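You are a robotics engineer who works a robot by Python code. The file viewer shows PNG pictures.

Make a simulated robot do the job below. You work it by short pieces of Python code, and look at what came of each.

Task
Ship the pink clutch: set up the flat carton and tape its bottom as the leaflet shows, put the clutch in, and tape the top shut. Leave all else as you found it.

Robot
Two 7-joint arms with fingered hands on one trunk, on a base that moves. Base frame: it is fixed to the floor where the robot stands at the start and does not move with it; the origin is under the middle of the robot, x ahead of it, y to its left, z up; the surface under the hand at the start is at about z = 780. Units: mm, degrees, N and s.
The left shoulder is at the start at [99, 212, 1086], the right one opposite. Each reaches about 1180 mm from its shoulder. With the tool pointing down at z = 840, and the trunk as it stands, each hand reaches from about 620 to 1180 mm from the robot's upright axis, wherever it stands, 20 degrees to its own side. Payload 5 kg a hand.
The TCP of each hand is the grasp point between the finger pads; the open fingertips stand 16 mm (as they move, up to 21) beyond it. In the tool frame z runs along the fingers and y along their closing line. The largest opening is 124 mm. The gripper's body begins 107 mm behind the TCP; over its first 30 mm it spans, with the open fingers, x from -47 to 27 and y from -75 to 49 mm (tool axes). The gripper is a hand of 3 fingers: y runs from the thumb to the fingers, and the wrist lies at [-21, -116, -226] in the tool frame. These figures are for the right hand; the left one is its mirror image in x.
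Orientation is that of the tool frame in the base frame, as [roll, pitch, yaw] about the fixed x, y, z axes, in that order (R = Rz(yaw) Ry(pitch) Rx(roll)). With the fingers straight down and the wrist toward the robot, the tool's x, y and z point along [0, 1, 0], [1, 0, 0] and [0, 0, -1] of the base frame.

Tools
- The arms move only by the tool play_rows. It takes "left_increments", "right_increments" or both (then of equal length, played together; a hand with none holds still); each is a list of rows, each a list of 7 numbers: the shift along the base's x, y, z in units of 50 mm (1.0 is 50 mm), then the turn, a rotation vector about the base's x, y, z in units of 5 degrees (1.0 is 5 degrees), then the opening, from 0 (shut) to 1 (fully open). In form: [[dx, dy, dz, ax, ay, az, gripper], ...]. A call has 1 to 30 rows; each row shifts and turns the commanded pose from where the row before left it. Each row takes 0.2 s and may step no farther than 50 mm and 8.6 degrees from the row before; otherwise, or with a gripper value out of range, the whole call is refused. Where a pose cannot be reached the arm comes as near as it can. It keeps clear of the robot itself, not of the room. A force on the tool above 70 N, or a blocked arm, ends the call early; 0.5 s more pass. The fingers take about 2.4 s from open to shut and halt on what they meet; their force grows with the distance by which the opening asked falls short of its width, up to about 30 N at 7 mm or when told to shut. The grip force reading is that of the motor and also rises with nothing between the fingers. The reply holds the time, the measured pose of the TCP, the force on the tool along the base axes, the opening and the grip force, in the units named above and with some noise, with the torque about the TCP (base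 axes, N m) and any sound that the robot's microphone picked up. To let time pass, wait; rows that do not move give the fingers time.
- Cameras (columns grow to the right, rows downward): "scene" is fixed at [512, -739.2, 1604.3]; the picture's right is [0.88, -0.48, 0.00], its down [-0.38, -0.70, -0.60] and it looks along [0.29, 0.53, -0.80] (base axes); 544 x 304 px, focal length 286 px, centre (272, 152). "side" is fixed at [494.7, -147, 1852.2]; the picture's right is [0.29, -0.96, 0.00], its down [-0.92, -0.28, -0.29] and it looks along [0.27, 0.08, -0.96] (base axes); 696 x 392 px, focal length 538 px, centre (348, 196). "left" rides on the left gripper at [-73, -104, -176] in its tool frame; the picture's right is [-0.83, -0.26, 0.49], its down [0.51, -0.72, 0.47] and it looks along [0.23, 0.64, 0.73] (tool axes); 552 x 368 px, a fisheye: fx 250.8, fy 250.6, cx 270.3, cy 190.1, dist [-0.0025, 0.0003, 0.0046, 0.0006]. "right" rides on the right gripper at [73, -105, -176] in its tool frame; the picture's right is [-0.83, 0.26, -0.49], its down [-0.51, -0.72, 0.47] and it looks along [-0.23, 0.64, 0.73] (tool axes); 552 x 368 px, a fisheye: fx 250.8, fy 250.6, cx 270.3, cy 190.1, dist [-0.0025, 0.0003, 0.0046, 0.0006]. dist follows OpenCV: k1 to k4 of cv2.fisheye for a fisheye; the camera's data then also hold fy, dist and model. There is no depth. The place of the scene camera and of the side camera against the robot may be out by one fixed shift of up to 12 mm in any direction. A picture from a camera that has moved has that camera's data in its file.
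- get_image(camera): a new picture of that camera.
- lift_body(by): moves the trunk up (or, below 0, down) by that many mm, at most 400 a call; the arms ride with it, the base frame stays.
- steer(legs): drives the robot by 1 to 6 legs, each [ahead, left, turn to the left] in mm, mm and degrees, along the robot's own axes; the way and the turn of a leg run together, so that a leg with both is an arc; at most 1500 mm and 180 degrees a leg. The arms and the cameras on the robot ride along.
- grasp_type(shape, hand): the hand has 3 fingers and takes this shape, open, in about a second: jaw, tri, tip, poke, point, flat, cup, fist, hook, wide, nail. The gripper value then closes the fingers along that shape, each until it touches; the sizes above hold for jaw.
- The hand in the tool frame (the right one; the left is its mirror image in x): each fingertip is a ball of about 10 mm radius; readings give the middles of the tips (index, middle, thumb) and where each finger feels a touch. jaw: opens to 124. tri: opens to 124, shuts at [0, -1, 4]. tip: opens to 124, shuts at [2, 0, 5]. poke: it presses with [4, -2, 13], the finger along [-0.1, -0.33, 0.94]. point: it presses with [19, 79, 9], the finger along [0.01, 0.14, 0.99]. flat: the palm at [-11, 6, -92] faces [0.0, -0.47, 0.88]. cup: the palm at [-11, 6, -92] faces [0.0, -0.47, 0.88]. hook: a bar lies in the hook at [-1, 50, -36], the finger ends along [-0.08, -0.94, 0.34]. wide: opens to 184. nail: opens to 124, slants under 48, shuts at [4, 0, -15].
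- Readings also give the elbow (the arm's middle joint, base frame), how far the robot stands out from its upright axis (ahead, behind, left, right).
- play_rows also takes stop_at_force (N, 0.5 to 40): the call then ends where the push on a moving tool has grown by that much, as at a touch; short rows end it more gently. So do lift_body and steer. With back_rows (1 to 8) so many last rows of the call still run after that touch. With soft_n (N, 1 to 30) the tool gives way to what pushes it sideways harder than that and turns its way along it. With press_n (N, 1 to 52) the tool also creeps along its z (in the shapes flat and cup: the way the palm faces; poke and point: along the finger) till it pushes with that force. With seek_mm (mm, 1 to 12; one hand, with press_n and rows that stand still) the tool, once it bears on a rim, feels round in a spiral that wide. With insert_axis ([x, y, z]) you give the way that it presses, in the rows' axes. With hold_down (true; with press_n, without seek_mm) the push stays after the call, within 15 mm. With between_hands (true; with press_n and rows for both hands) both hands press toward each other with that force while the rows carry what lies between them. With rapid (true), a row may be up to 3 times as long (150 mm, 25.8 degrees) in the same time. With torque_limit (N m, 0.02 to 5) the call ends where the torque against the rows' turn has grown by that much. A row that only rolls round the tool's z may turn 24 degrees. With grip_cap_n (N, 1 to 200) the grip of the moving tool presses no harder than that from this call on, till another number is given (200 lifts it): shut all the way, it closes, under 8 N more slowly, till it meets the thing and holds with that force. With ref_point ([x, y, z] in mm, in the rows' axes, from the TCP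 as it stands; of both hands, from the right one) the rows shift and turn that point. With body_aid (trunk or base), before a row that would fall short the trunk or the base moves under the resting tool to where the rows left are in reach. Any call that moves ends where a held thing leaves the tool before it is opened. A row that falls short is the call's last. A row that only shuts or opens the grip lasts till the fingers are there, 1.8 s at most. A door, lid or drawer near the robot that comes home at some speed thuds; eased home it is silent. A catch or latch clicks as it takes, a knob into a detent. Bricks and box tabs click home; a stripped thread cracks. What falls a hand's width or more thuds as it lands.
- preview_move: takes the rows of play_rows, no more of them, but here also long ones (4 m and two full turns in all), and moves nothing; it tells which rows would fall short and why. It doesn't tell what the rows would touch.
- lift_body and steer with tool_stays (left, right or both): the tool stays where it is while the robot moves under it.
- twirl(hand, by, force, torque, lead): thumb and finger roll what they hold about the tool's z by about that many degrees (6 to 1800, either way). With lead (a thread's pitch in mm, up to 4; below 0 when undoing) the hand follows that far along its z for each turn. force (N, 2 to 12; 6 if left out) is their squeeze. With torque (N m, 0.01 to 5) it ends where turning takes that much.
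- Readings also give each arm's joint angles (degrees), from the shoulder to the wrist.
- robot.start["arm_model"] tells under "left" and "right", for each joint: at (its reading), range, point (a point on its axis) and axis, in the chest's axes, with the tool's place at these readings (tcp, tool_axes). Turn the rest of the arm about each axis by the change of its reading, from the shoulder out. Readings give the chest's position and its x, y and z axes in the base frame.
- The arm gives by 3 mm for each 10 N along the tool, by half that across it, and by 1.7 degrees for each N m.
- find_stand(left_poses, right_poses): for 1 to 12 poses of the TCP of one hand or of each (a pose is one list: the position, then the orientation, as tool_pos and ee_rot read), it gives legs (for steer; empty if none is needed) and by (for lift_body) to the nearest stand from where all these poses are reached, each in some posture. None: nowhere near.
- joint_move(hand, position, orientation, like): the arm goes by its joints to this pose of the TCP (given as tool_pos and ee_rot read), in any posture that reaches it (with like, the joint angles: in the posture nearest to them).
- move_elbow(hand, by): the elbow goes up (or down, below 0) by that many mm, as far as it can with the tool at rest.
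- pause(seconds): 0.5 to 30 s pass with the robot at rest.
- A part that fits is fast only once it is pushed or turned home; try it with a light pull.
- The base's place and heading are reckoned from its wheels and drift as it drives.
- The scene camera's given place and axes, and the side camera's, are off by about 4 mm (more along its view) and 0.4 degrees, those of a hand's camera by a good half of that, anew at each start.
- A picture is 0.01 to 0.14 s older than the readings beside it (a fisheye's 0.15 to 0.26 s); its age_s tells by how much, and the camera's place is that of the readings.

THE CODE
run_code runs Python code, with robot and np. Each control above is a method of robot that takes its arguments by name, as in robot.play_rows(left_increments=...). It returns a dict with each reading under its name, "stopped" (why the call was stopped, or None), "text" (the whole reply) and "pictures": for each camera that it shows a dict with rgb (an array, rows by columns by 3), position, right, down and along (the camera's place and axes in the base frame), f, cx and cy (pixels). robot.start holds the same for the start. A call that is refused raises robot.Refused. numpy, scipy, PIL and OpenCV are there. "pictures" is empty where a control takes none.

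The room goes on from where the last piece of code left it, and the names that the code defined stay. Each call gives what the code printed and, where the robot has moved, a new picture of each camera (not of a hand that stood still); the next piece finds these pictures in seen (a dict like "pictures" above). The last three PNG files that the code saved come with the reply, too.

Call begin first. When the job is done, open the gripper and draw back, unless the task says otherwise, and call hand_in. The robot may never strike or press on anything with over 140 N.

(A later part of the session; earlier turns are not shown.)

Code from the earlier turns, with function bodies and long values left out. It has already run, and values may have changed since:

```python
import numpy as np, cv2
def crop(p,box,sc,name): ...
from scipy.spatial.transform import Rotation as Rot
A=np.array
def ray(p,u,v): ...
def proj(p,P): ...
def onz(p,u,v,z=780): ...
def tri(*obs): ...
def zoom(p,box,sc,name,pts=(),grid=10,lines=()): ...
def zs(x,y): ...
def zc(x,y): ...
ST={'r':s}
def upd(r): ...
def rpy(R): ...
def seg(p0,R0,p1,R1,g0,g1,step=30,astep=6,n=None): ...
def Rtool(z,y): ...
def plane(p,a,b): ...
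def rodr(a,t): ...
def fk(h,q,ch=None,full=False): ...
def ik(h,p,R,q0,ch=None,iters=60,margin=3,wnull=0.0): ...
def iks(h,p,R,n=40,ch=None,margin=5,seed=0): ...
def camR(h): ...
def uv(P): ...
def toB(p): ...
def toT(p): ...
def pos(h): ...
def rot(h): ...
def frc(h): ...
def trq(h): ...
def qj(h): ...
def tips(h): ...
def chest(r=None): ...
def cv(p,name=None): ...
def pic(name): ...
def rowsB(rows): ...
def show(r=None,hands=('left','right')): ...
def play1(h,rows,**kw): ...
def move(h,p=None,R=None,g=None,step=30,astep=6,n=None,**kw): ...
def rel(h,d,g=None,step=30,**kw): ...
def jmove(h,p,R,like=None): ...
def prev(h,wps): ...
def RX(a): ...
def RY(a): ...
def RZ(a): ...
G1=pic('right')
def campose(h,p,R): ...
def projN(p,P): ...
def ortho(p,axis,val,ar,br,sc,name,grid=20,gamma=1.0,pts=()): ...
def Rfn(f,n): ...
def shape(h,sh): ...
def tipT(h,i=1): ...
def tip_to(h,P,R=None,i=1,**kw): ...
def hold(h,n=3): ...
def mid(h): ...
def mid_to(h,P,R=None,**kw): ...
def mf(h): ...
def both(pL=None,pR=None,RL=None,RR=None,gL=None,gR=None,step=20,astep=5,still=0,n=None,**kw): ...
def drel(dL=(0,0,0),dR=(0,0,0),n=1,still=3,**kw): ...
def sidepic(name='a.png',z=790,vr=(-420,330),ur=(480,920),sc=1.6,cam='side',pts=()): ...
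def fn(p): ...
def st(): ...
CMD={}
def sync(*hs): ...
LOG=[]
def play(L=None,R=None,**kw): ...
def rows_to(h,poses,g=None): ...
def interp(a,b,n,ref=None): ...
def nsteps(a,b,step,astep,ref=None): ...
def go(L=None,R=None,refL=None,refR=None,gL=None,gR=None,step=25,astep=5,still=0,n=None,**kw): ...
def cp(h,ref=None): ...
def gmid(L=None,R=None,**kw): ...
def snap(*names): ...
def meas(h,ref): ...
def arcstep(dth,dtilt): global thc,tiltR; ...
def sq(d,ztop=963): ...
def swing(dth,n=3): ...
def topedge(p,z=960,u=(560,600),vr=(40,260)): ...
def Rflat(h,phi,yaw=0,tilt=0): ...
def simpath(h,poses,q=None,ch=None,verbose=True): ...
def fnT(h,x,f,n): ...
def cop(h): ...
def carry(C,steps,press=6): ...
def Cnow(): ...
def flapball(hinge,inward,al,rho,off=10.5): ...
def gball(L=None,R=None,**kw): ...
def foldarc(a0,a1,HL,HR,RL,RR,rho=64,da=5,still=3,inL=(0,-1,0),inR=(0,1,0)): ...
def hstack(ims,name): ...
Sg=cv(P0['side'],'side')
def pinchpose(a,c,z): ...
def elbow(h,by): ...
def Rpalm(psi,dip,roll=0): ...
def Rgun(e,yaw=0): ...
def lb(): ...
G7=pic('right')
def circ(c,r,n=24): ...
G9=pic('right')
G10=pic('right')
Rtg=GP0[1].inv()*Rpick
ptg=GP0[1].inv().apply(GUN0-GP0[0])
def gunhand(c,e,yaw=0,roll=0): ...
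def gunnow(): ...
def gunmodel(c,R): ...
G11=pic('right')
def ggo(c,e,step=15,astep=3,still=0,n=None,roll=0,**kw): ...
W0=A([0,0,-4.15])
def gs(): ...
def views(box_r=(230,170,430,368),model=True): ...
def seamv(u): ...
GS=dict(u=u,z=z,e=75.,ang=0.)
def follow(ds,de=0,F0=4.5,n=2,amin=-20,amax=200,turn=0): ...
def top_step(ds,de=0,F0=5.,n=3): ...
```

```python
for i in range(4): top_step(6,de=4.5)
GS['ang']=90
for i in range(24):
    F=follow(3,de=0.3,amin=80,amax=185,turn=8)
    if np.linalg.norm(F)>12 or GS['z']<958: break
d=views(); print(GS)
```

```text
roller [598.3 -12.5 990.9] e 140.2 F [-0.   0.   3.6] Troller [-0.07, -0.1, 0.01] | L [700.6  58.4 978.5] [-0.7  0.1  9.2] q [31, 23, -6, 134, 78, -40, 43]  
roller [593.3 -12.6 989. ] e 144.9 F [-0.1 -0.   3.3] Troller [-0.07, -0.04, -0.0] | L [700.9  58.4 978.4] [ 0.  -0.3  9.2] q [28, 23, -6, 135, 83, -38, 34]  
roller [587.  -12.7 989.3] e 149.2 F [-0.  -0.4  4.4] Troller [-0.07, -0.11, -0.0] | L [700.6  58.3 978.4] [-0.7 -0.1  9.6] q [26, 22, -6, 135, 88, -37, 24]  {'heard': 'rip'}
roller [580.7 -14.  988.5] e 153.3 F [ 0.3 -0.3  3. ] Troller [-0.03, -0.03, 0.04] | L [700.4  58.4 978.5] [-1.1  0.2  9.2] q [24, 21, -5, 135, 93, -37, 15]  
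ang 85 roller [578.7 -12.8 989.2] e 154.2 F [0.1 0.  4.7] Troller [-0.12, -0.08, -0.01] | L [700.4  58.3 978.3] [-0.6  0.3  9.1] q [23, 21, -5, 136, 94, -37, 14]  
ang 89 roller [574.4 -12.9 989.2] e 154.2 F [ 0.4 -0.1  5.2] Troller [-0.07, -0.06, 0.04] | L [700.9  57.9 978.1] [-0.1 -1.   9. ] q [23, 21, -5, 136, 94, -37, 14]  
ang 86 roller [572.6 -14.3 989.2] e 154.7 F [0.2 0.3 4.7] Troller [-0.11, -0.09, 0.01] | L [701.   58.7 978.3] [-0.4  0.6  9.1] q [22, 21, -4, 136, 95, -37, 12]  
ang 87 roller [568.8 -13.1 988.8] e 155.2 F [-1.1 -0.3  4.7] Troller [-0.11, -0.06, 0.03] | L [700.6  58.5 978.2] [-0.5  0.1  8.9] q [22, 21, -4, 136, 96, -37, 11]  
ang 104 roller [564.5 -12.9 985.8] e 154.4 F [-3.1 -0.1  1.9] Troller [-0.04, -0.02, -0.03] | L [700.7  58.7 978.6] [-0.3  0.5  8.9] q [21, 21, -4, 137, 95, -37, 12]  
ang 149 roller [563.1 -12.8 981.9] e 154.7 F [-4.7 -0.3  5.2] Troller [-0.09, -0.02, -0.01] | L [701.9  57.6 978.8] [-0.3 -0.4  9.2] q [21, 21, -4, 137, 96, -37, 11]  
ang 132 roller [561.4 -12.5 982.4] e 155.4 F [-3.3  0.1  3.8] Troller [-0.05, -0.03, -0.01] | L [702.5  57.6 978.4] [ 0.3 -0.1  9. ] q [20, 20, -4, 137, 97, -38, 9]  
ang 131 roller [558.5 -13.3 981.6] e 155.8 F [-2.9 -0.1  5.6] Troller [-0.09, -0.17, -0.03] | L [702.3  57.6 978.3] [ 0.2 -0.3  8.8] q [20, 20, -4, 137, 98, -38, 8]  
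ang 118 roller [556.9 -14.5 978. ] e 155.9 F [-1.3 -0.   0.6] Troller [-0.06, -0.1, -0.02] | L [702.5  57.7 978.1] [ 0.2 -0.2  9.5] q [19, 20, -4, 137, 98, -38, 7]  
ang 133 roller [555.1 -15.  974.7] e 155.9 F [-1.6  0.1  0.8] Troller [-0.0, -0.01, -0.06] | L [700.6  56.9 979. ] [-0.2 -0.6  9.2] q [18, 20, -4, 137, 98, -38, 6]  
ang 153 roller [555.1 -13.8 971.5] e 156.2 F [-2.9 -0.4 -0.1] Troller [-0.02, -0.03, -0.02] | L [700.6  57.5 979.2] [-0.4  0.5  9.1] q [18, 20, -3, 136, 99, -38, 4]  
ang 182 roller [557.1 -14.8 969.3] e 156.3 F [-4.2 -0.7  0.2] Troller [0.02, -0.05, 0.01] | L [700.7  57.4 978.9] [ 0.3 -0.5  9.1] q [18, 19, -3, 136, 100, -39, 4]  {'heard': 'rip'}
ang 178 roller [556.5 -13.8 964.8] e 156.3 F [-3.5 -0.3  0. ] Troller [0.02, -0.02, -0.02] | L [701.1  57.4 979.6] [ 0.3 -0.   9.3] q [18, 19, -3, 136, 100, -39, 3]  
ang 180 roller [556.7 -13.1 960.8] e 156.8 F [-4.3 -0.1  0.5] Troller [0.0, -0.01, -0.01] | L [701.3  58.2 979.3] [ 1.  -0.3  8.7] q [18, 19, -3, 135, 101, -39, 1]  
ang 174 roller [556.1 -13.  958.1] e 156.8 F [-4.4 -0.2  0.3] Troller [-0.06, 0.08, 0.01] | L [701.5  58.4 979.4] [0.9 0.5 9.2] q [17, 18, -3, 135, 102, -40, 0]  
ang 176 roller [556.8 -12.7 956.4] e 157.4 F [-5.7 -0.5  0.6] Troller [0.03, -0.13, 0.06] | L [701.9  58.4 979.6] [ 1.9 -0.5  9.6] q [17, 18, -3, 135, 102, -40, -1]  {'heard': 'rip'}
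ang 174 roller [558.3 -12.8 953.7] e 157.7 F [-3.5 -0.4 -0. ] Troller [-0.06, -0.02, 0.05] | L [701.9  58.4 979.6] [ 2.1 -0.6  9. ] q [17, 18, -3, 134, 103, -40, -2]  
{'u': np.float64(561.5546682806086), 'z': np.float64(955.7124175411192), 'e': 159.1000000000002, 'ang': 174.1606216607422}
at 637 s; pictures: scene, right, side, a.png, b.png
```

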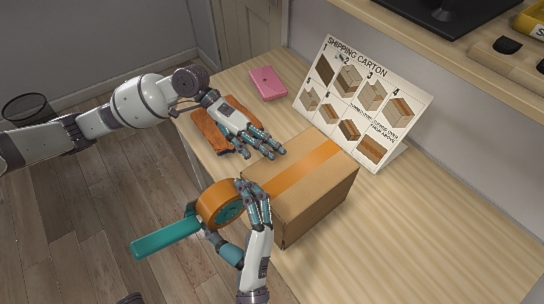

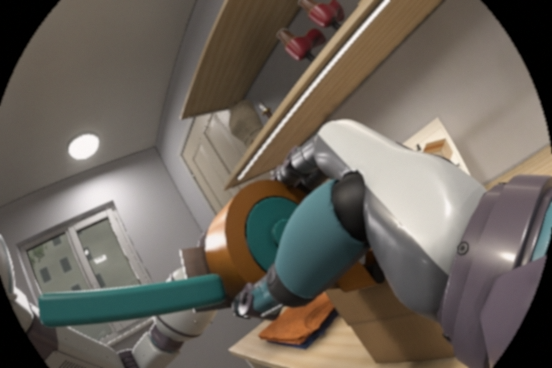

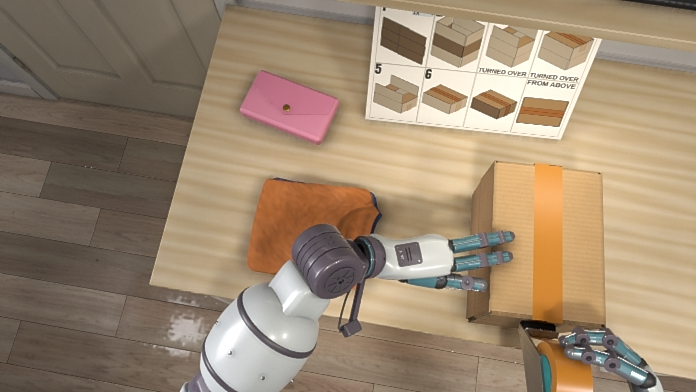

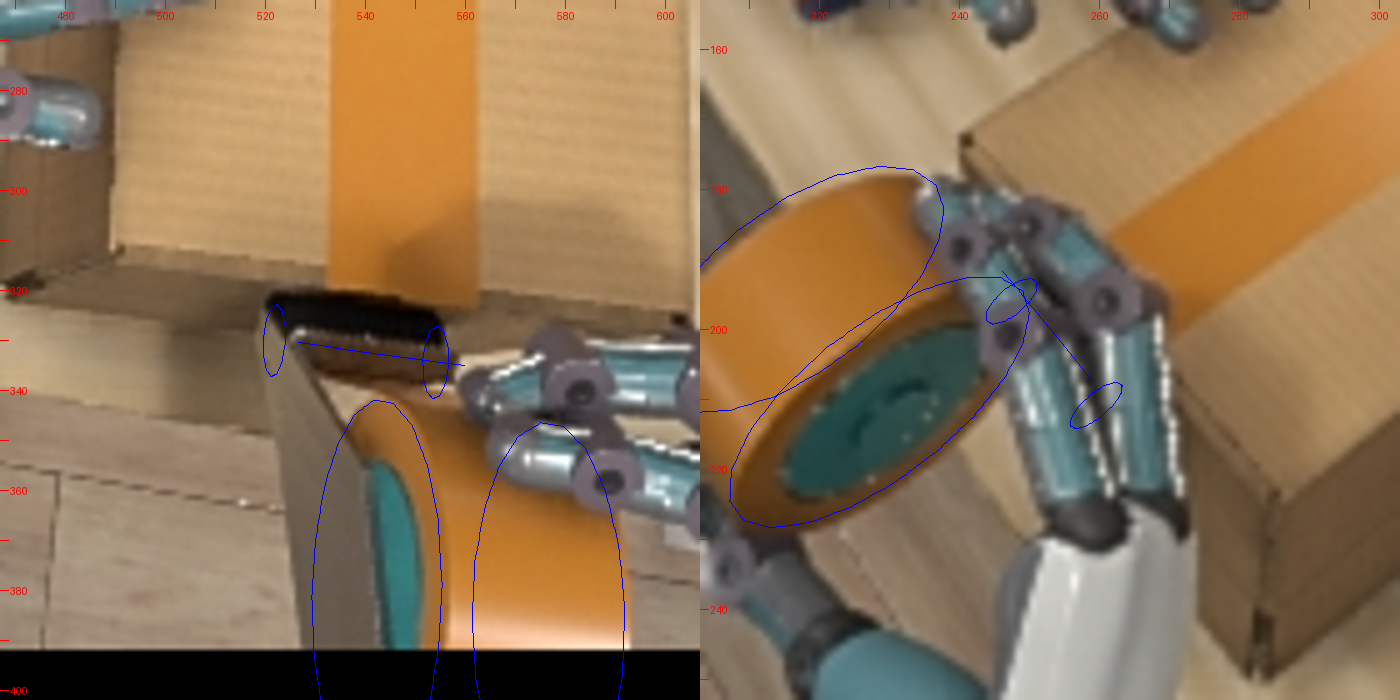

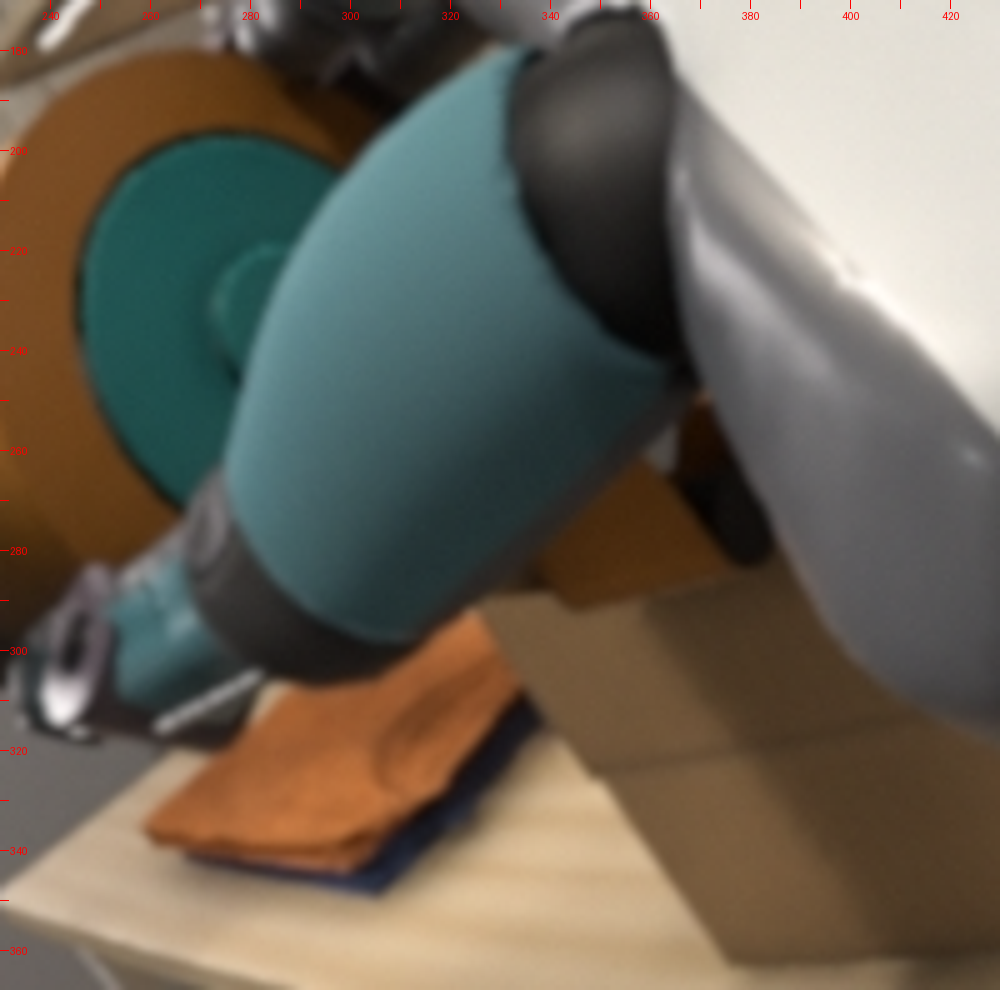

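```python
def wall_step(dz,de=0,F0=4.5,sg=-1,n=3):
    F=mf('right')-W0
    GS['u']+=sg*np.clip((sg*F[0]-F0)*0.4,-1.5,1.5); GS['z']+=dz; GS['e']+=de
    ggo([GS['u'],seamv(GS['u']),GS['z']],GS['e'],n=n,still=3); return gs()
for i in range(4): wall_step(-10.5,de=-0.5)
d=views(); zoom(d['left'],(240,40,420,260),5,'c.png')
```

```text
roller [557.8 -13.5 941.7] e 157.3 F [-5.1  0.3  0.3] Troller [-0.05, -0.15, -0.01] | L [701.9  58.5 979.6] [2.3 0.1 9.4] q [16, 17, -3, 133, 104, -41, -4]  
roller [559.2 -14.  932.6] e 156.8 F [-3.5 -0.2  0.3] Troller [-0.02, -0.03, 0.07] | L [701.9  59.1 980.3] [ 2.1 -0.6 10.8] q [16, 17, -3, 133, 104, -41, -5]  
roller [557.6 -14.2 922.2] e 156.5 F [-4.2 -0.2  0.2] Troller [-0.01, -0.06, 0.08] | L [701.8  58.4 979.5] [1.6 0.5 9. ] q [15, 17, -3, 132, 105, -42, -6]  {'heard': 'rip'}
roller [558.2 -12.9 911.1] e 155.7 F [-3.7 -0.1 -0.3] Troller [-0.02, -0.04, 0.07] | L [701.4  58.2 979.9] [2.1 0.1 9.6] q [15, 16, -3, 131, 105, -42, -7]
at 642 s; pictures: scene, right, side, a.png, b.png, c.png
```

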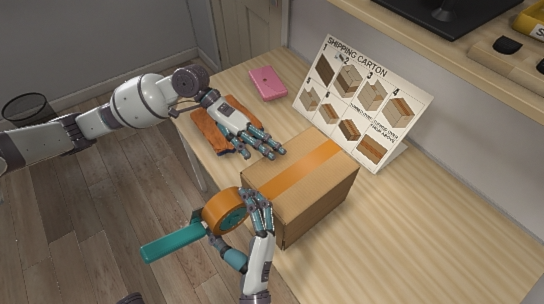

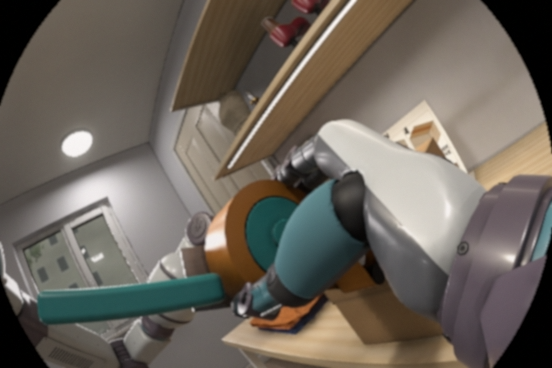

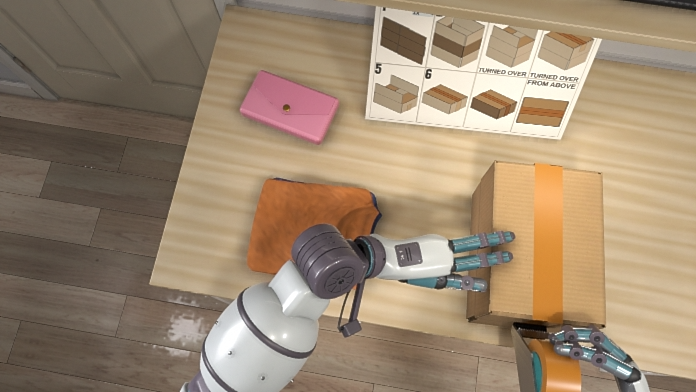

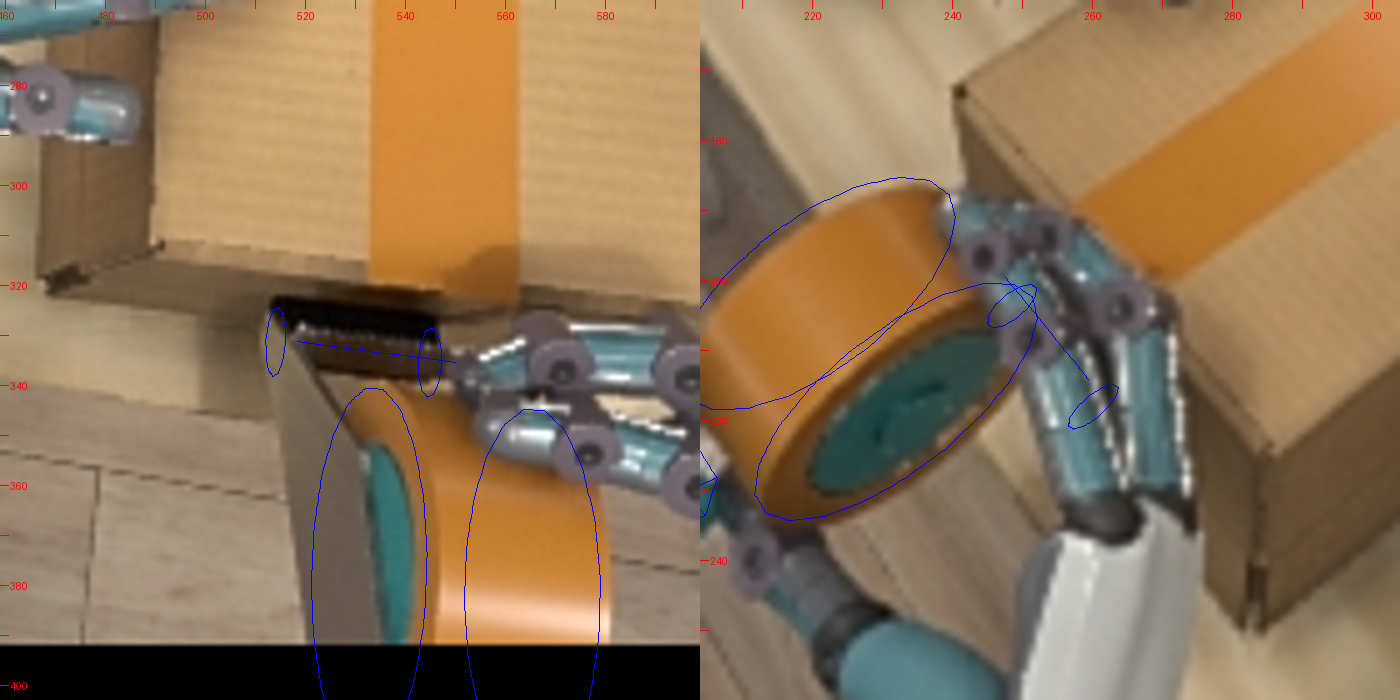

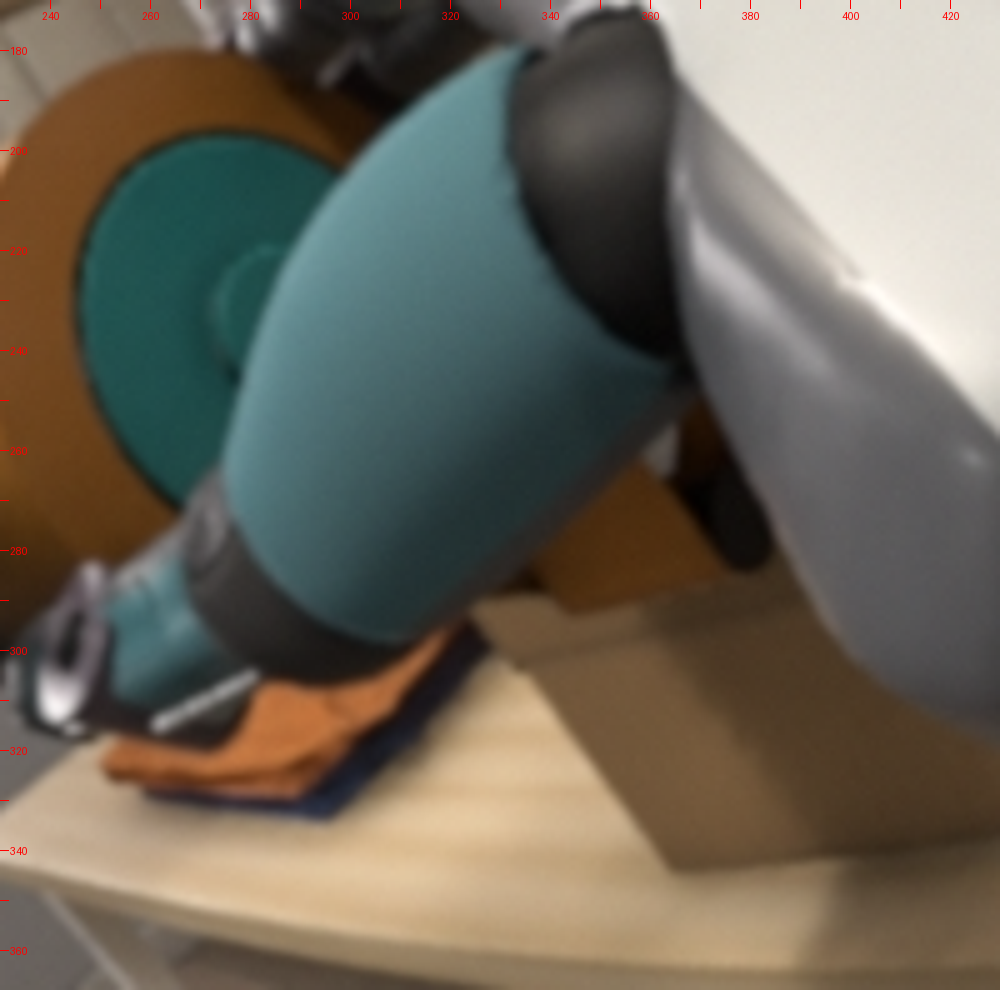

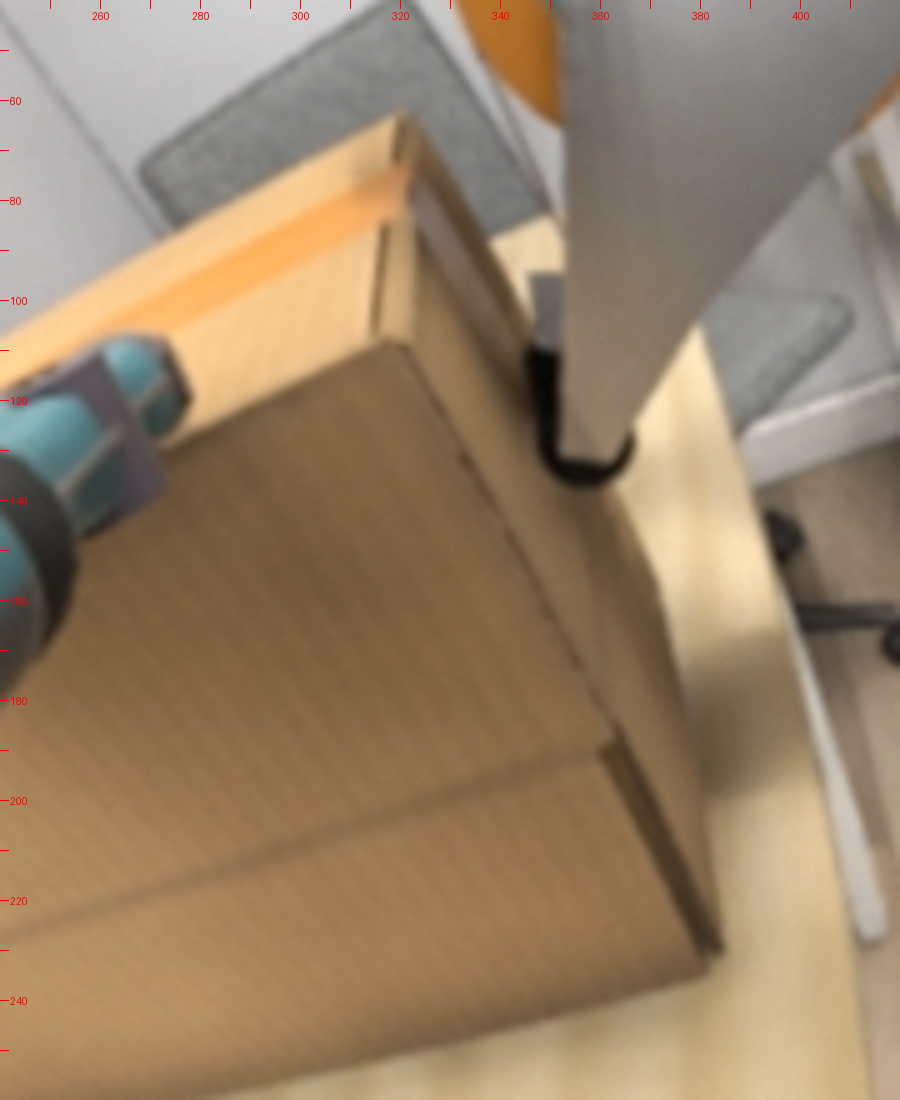

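```python
for i in range(9):
    F=wall_step(0,de=-4,F0=3.5)
    h=ST['r'].get('heard')
    if (h and h!='rip') or np.linalg.norm(F)>9: break
d=views(); zoom(d['left'],(240,20,420,240),5,'c.png')
```

```text
roller [558.7 -13.1 910. ] e 151.9 F [-4.1 -0.2  0.4] Troller [-0.04, -0.04, 0.02] | L [701.5  58.1 979.8] [ 1.8 -0.2  9.9] q [16, 18, -4, 132, 102, -40, 0]  
roller [559.6 -13.5 911.3] e 147.7 F [-3.5 -0.  -0. ] Troller [-0.06, -0.01, 0.1] | L [701.5  58.  978.9] [1.2 0.  9.1] q [17, 21, -5, 133, 97, -38, 9]  
roller [557.2 -13.4 911.3] e 143.5 F [-3.4 -0.2 -0.1] Troller [-0.01, -0.05, 0.09] | L [701.5  58.  979.6] [ 1.3 -0.1  9.2] q [18, 23, -6, 133, 93, -36, 18]  
roller [559.1 -12.2 911.7] e 139.8 F [-3.7 -0.1  0.2] Troller [0.0, -0.09, 0.06] | L [701.5  58.1 979.7] [ 1.9 -0.1  9.4] q [20, 24, -7, 133, 88, -36, 26]  
roller [559.8 -14.4 912. ] e 136.0 F [-2.3 -0.3 -0.1] Troller [-0.0, -0.03, 0.05] | L [701.5  58.3 980. ] [ 1.7 -0.6  9.8] q [21, 25, -7, 134, 83, -37, 35]  
roller [559.1 -13.6 911. ] e 131.9 F [-2.1 -0.2 -0. ] Troller [-0.05, -0.09, 0.02] | L [702.3  58.8 982.2] [ 1.2 -0.3 11.9] q [22, 25, -7, 134, 79, -39, 42]  
roller [558.6 -13.9 912. ] e 128.0 F [-4.7 -0.1  0.7] Troller [-0.02, -0.34, 0.08] | L [702.3  58.7 978. ] [ 1.1 -0.3  8.7] q [24, 25, -7, 134, 76, -41, 49]  
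roller [555.8 -14.8 913.8] e 123.8 F [-7.1 -1.2  4.1] Troller [0.12, -0.49, 0.12] | L [702.7  59.2 978.2] [2.2 0.6 8.4] q [26, 25, -7, 134, 73, -44, 56]  
roller [555.  -14.7 914.2] e 119.9 F [-8.8 -1.6  6.2] Troller [0.14, -0.66, 0.12] | L [704.2  60.  979.4] [2.7 1.3 8.9] q [27, 25, -7, 134, 71, -47, 62]
at 656 s; pictures: scene, right, side, a.png, b.png, c.png
```

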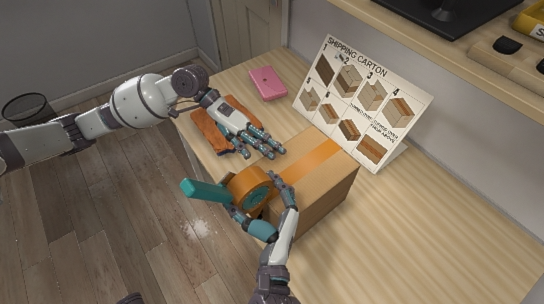

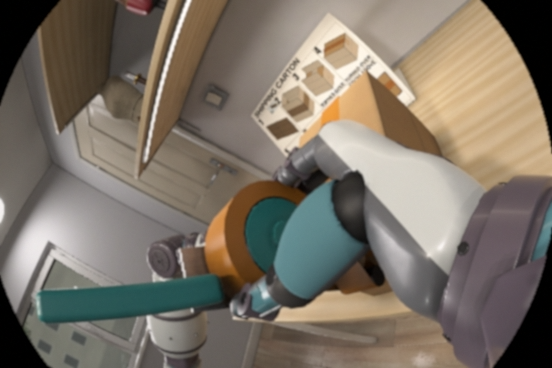

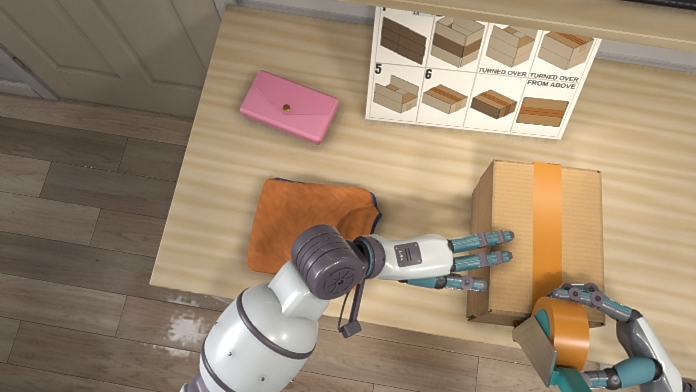

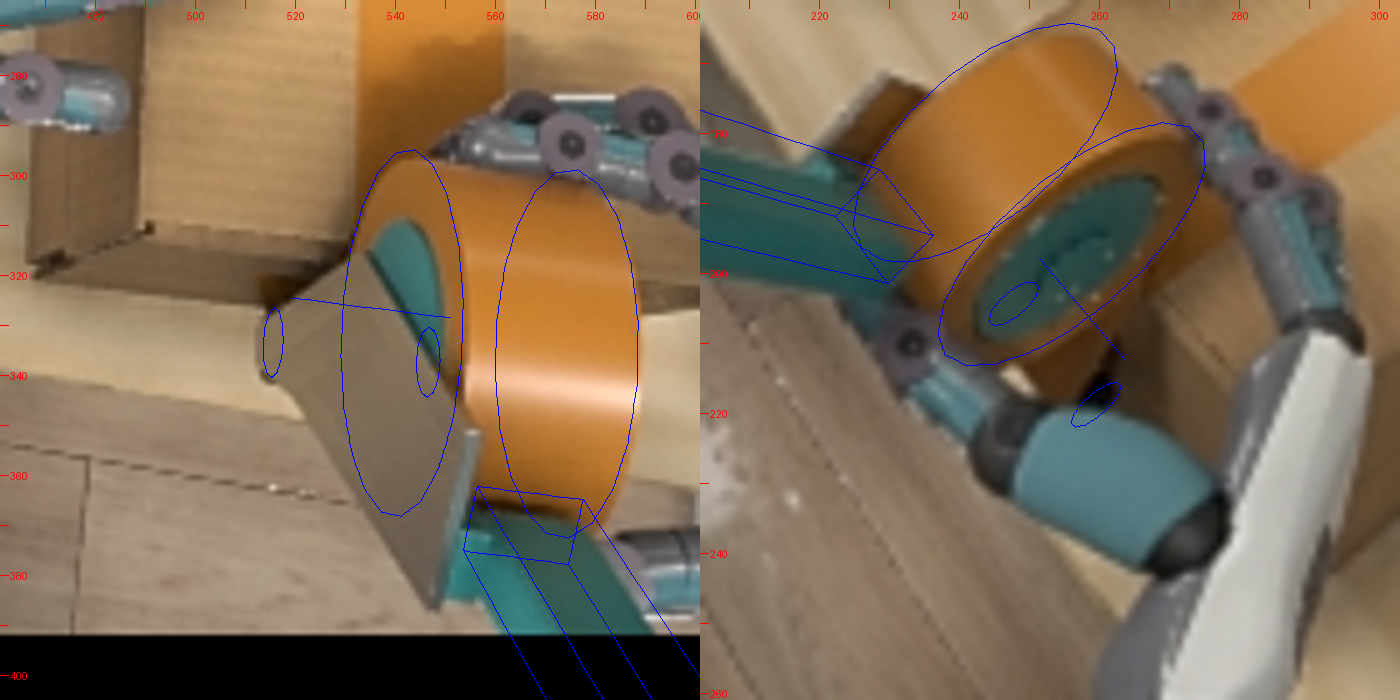

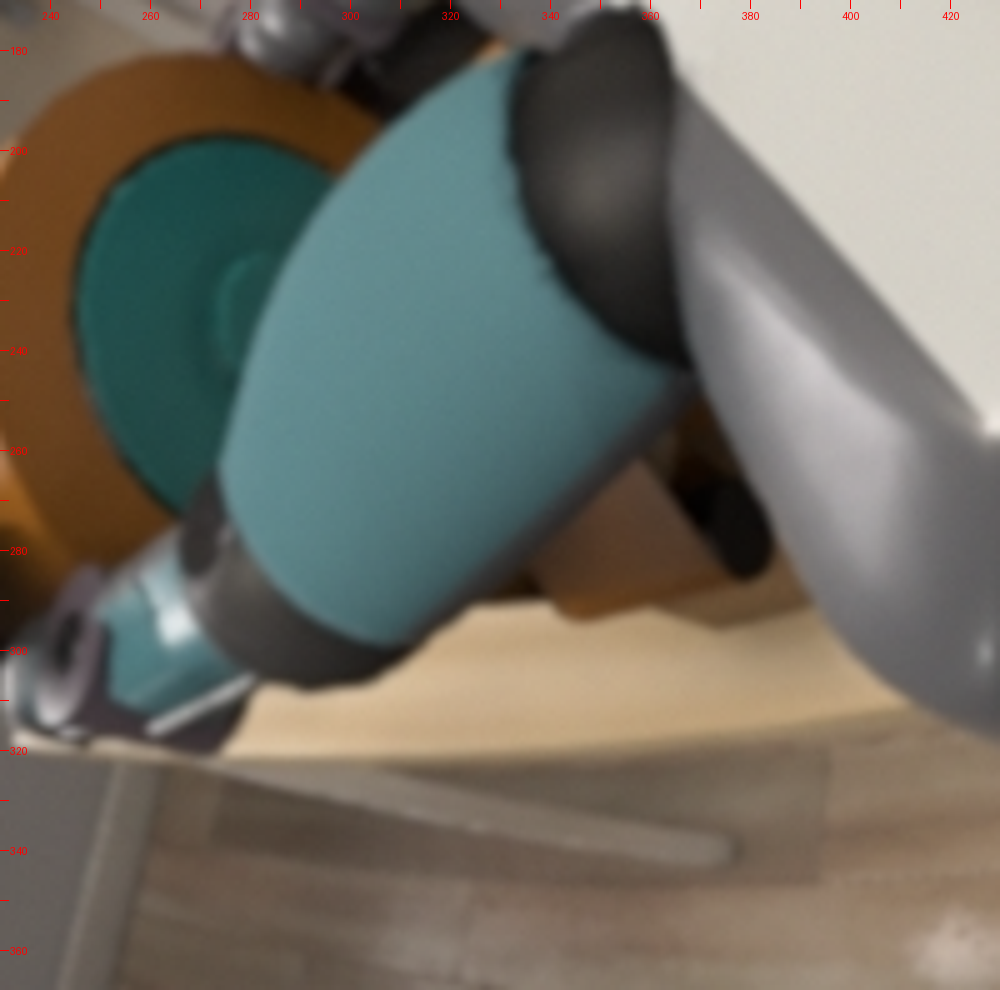

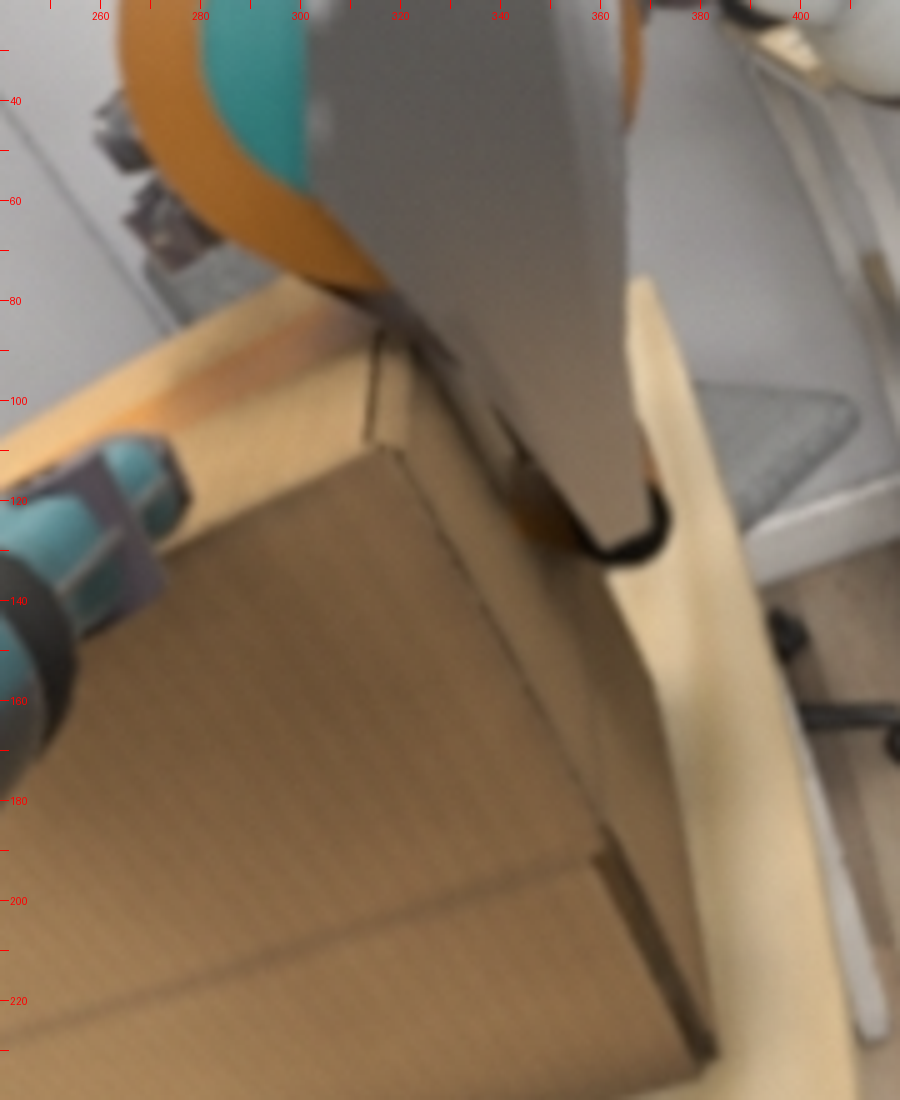

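```python
dA,dB=LOG[-2],LOG[-1]
GS['e']+=10; GS['u']-=1; ggo([GS['u'],seamv(GS['u']),GS['z']],GS['e'],n=4,still=3); gs()
dC=snap('side','scene','right','left')
hstack([ortho(x['left'],'v',11,(500,620),(870,1020),4.5,None,gamma=0.7,grid=10) for x in(dA,dB,dC)],'a.png'); print(dA['left']['position'])
hstack([ortho(p,'z',836,(-290,-225),(1080,1145),9,None,gamma=0.6,grid=10) for p in(Sg,G1,G7)],'b.png')
```

```text
roller [559.  -15.  913.3] e 130.3 F [-0.2 -0.1  0.4] Troller [-0.01, -0.06, 0.03] | L [704.4  59.3 979.1] [3.2 0.3 9.4] q [23, 25, -7, 134, 77, -39, 46]  
[ 520.8  279.  1042.9]
at 658 s; pictures: scene, right, side, a.png, b.png
```

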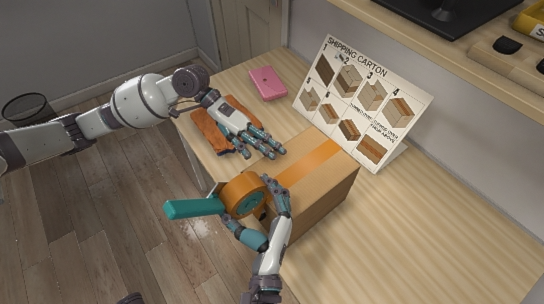

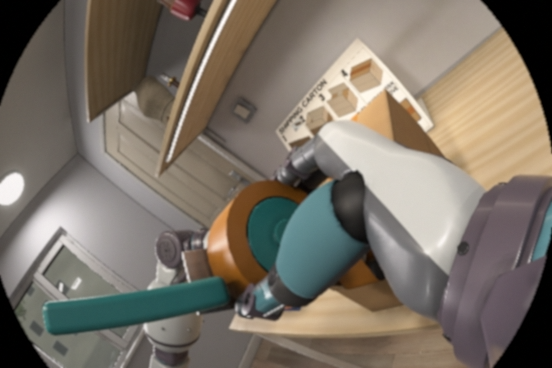

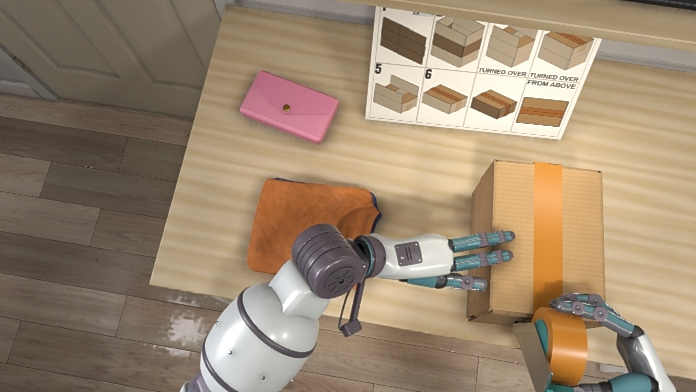

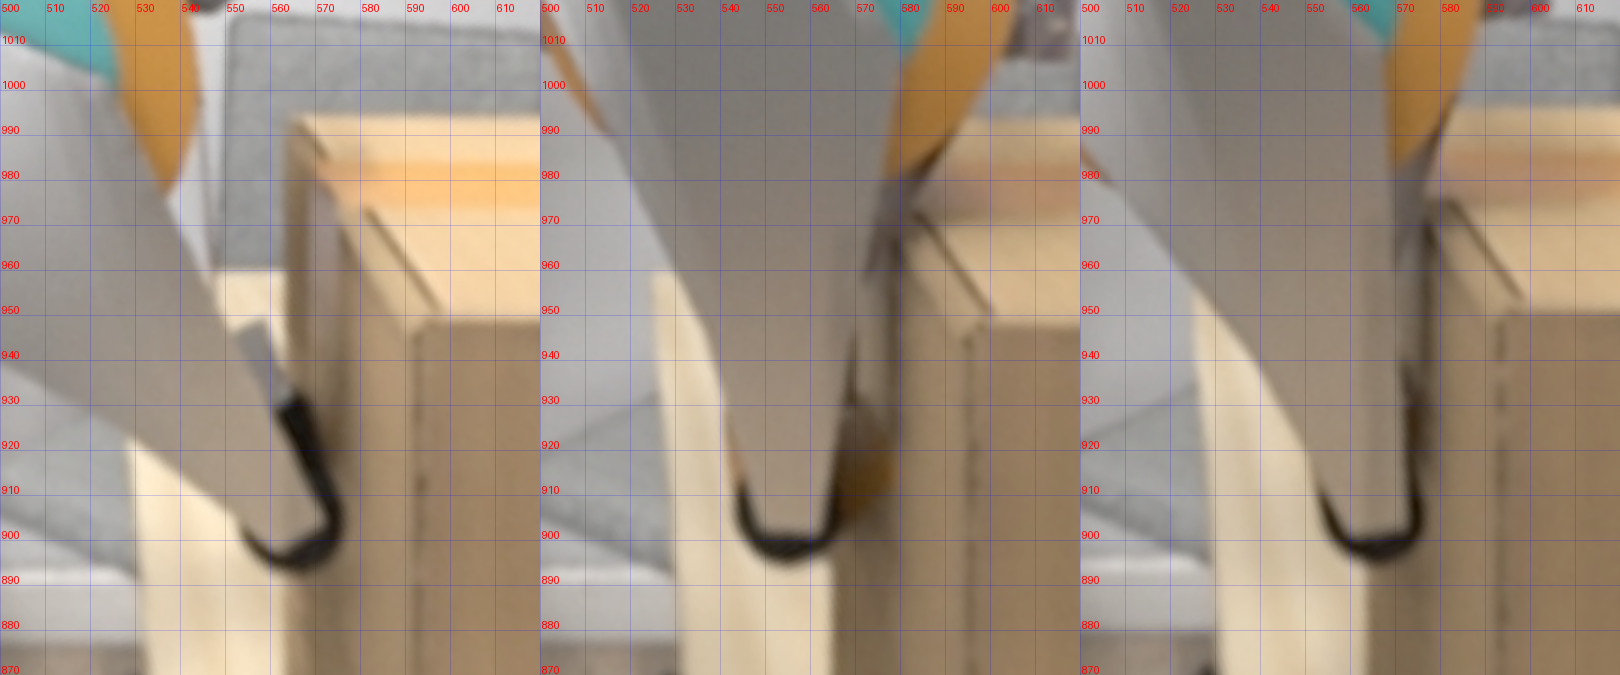

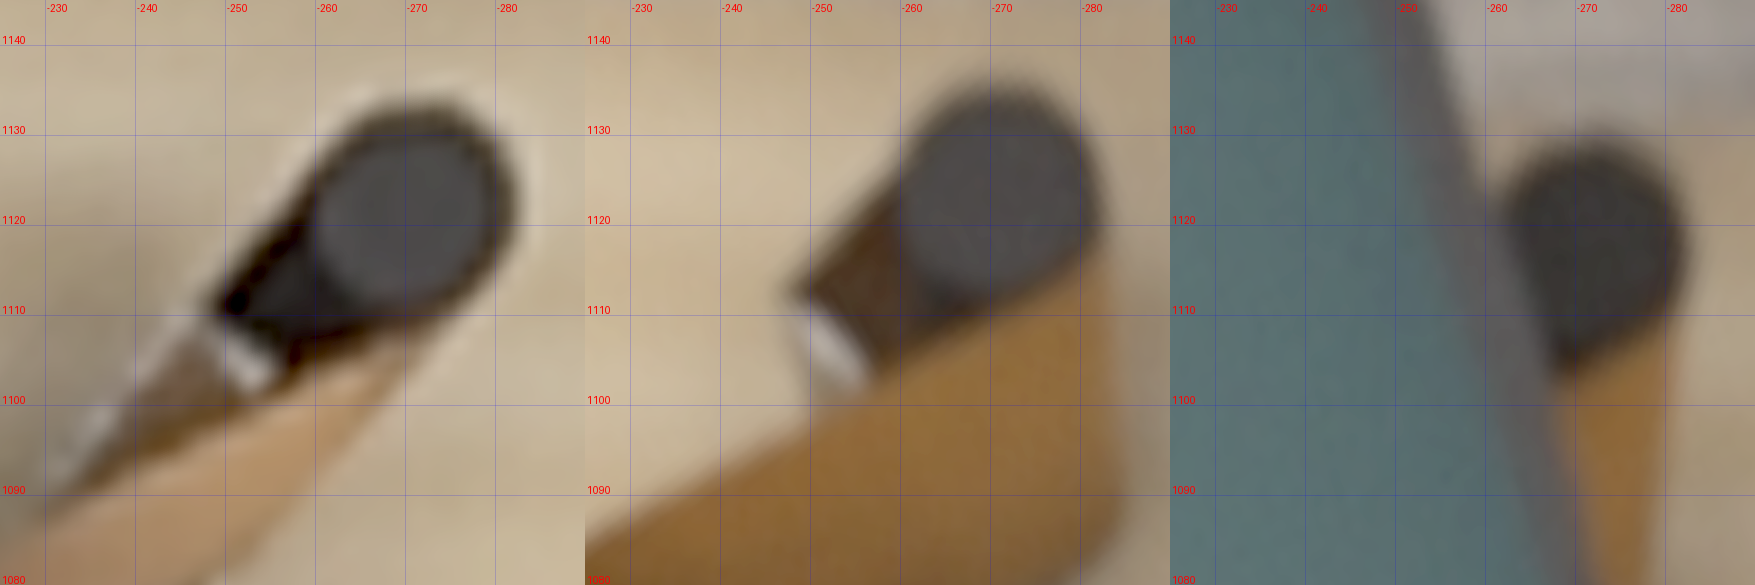

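```python
def handle_pts(p):
    im=p['rgb'].astype(int); m=((im[...,1]-im[...,0])>22)&((im[...,2]-im[...,0])>14)&(im[...,0]<90)
    m[:250]=0; m[:,226:]=0
    from scipy import ndimage as ni
    lb,n=ni.label(m); k=np.argmax(np.bincount(lb.ravel())[1:])+1; m=lb==k
    return [(x+.5,np.nonzero(m[:,x])[0].mean()+.5) for x in (65,90,120,150,180,200)]
def toolcam(p):
    q=campose('right',np.zeros(3),Rot.identity()); return q
TC=toolcam(None)
def handle_ang(p):
    P=[]
    for x,y in handle_pts(p):
        o,d=ray(TC,x,y); P.append(o+d*(-7-o[2])/d[2])
    P=A(P); dvec=P[0]-P[-1]; c=A([-3,0.])
    rad=np.degrees(np.arctan2(*(P[:3].mean(0)[:2]-c)[::-1]))
    return rad,np.degrees(np.arctan2(dvec[1],dvec[0]))
for nme,p in(('G9',G9),('G10',G10),('G11',G11),('A',dA['right']),('B',dB['right']),('C',dC['right'])): print(nme,handle_ang(p))
print(ST['r']['right_touch'])
```

```text
G9 (np.float64(-44.40440162139369), np.float64(-34.726716954879194))
G10 (np.float64(-45.022576952624625), np.float64(-35.440770559759635))
G11 (np.float64(-45.63484343508931), np.float64(-35.102357278572946))
A (np.float64(-46.76766528947723), np.float64(-36.819933205211704))
B (np.float64(-46.50535963360044), np.float64(-36.2225124913283))
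C (np.float64(-48.750595258995865), np.float64(-38.92763738800588))
[[8.9, 52.6, -18.6], [-14.0, 53.5, 5.1], [-2.8, -52.5, 1.3]]
at 658 s; pictures: none, as the robot has not moved
```

```python
Rtg0=Rtg; ptg0=ptg+A([-5,0.5,0]); cR=A([-2.,0,0])
def refit(p=None,base=-44.4):
    global Rtg,ptg
    p=p or pic('right'); dl=handle_ang(p)[0]-base
    Rtg=RZ(dl)*Rtg0; ptg=cR+RZ(dl).apply(ptg0-cR)
    c=cp('right',ptg); h=(CMD['right'][1]*Rtg).apply([1,0,0])
    GS.update(u=c[0],z=c[2],e=np.degrees(np.arctan2(h[2],h[0]))); print('slip',round(dl,1),GS,c)
refit(); gs()
for i in range(3): F=wall_step(0,de=-0.7,F0=3.5)
for i in range(3):
    F=wall_step(-4,F0=3.5,n=1)
    h=ST['r'].get('heard')
    if (h and h!='rip') or np.linalg.norm(F)>9: break
def lview(name='c.png'):
    p=pic('left'); return ortho(p,'v',13,(480,620),(850,1020),5,name,gamma=0.7,grid=10)
lview()
```

```text
slip -4.4 {'u': np.float64(570.1545382387485), 'z': np.float64(911.026456825925), 'e': np.float64(135.43763440755188), 'ang': 174.1606216607422} [570.2 -13.9 911. ]
roller [569.1 -14.8 910.5] e 134.6 F [-0.2 -0.1  0.4] Troller [-0.0, -0.06, 0.03] | L [704.4  59.3 979.1] [3.2 0.3 9.4] q [23, 25, -7, 134, 77, -39, 46]  
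roller [567.8 -13.2 910.1] e 133.8 F [-0.1 -0.1 -0. ] Troller [-0.03, -0.02, -0.01] | L [703.9  59.2 979.7] [ 2.9 -0.7  9.6] q [23, 25, -8, 134, 77, -40, 47]  
roller [569.6 -14.6 908.1] e 133.1 F [-1.2 -0.   1.2] Troller [-0.04, -0.12, -0.01] | L [703.8  59.1 979.4] [ 2.5 -0.8  9.5] q [24, 25, -8, 134, 76, -40, 48]  
roller [569.5 -13.4 909.4] e 132.4 F [-2.8  0.1  0.7] Troller [0.02, -0.16, 0.1] | L [703.5  59.7 979. ] [2.4 0.1 9.2] q [24, 25, -8, 134, 76, -41, 49]  
roller [570.9 -13.  908.9] e 132.5 F [-5.6 -0.2  5.4] Troller [0.03, -0.44, 0.06] | L [703.6  58.1 981. ] [ 2.9 -0.6 10.2] q [24, 25, -8, 134, 77, -40, 48]  
roller [567.9 -13.  903.8] e 132.5 F [-6.5 -0.9  6.2] Troller [0.09, -0.52, 0.07] | L [703.1  60.2 977.9] [2.2 1.2 8.9] q [24, 25, -8, 133, 77, -40, 48]
at 665 s; pictures: scene, right, left, side, c.png
```

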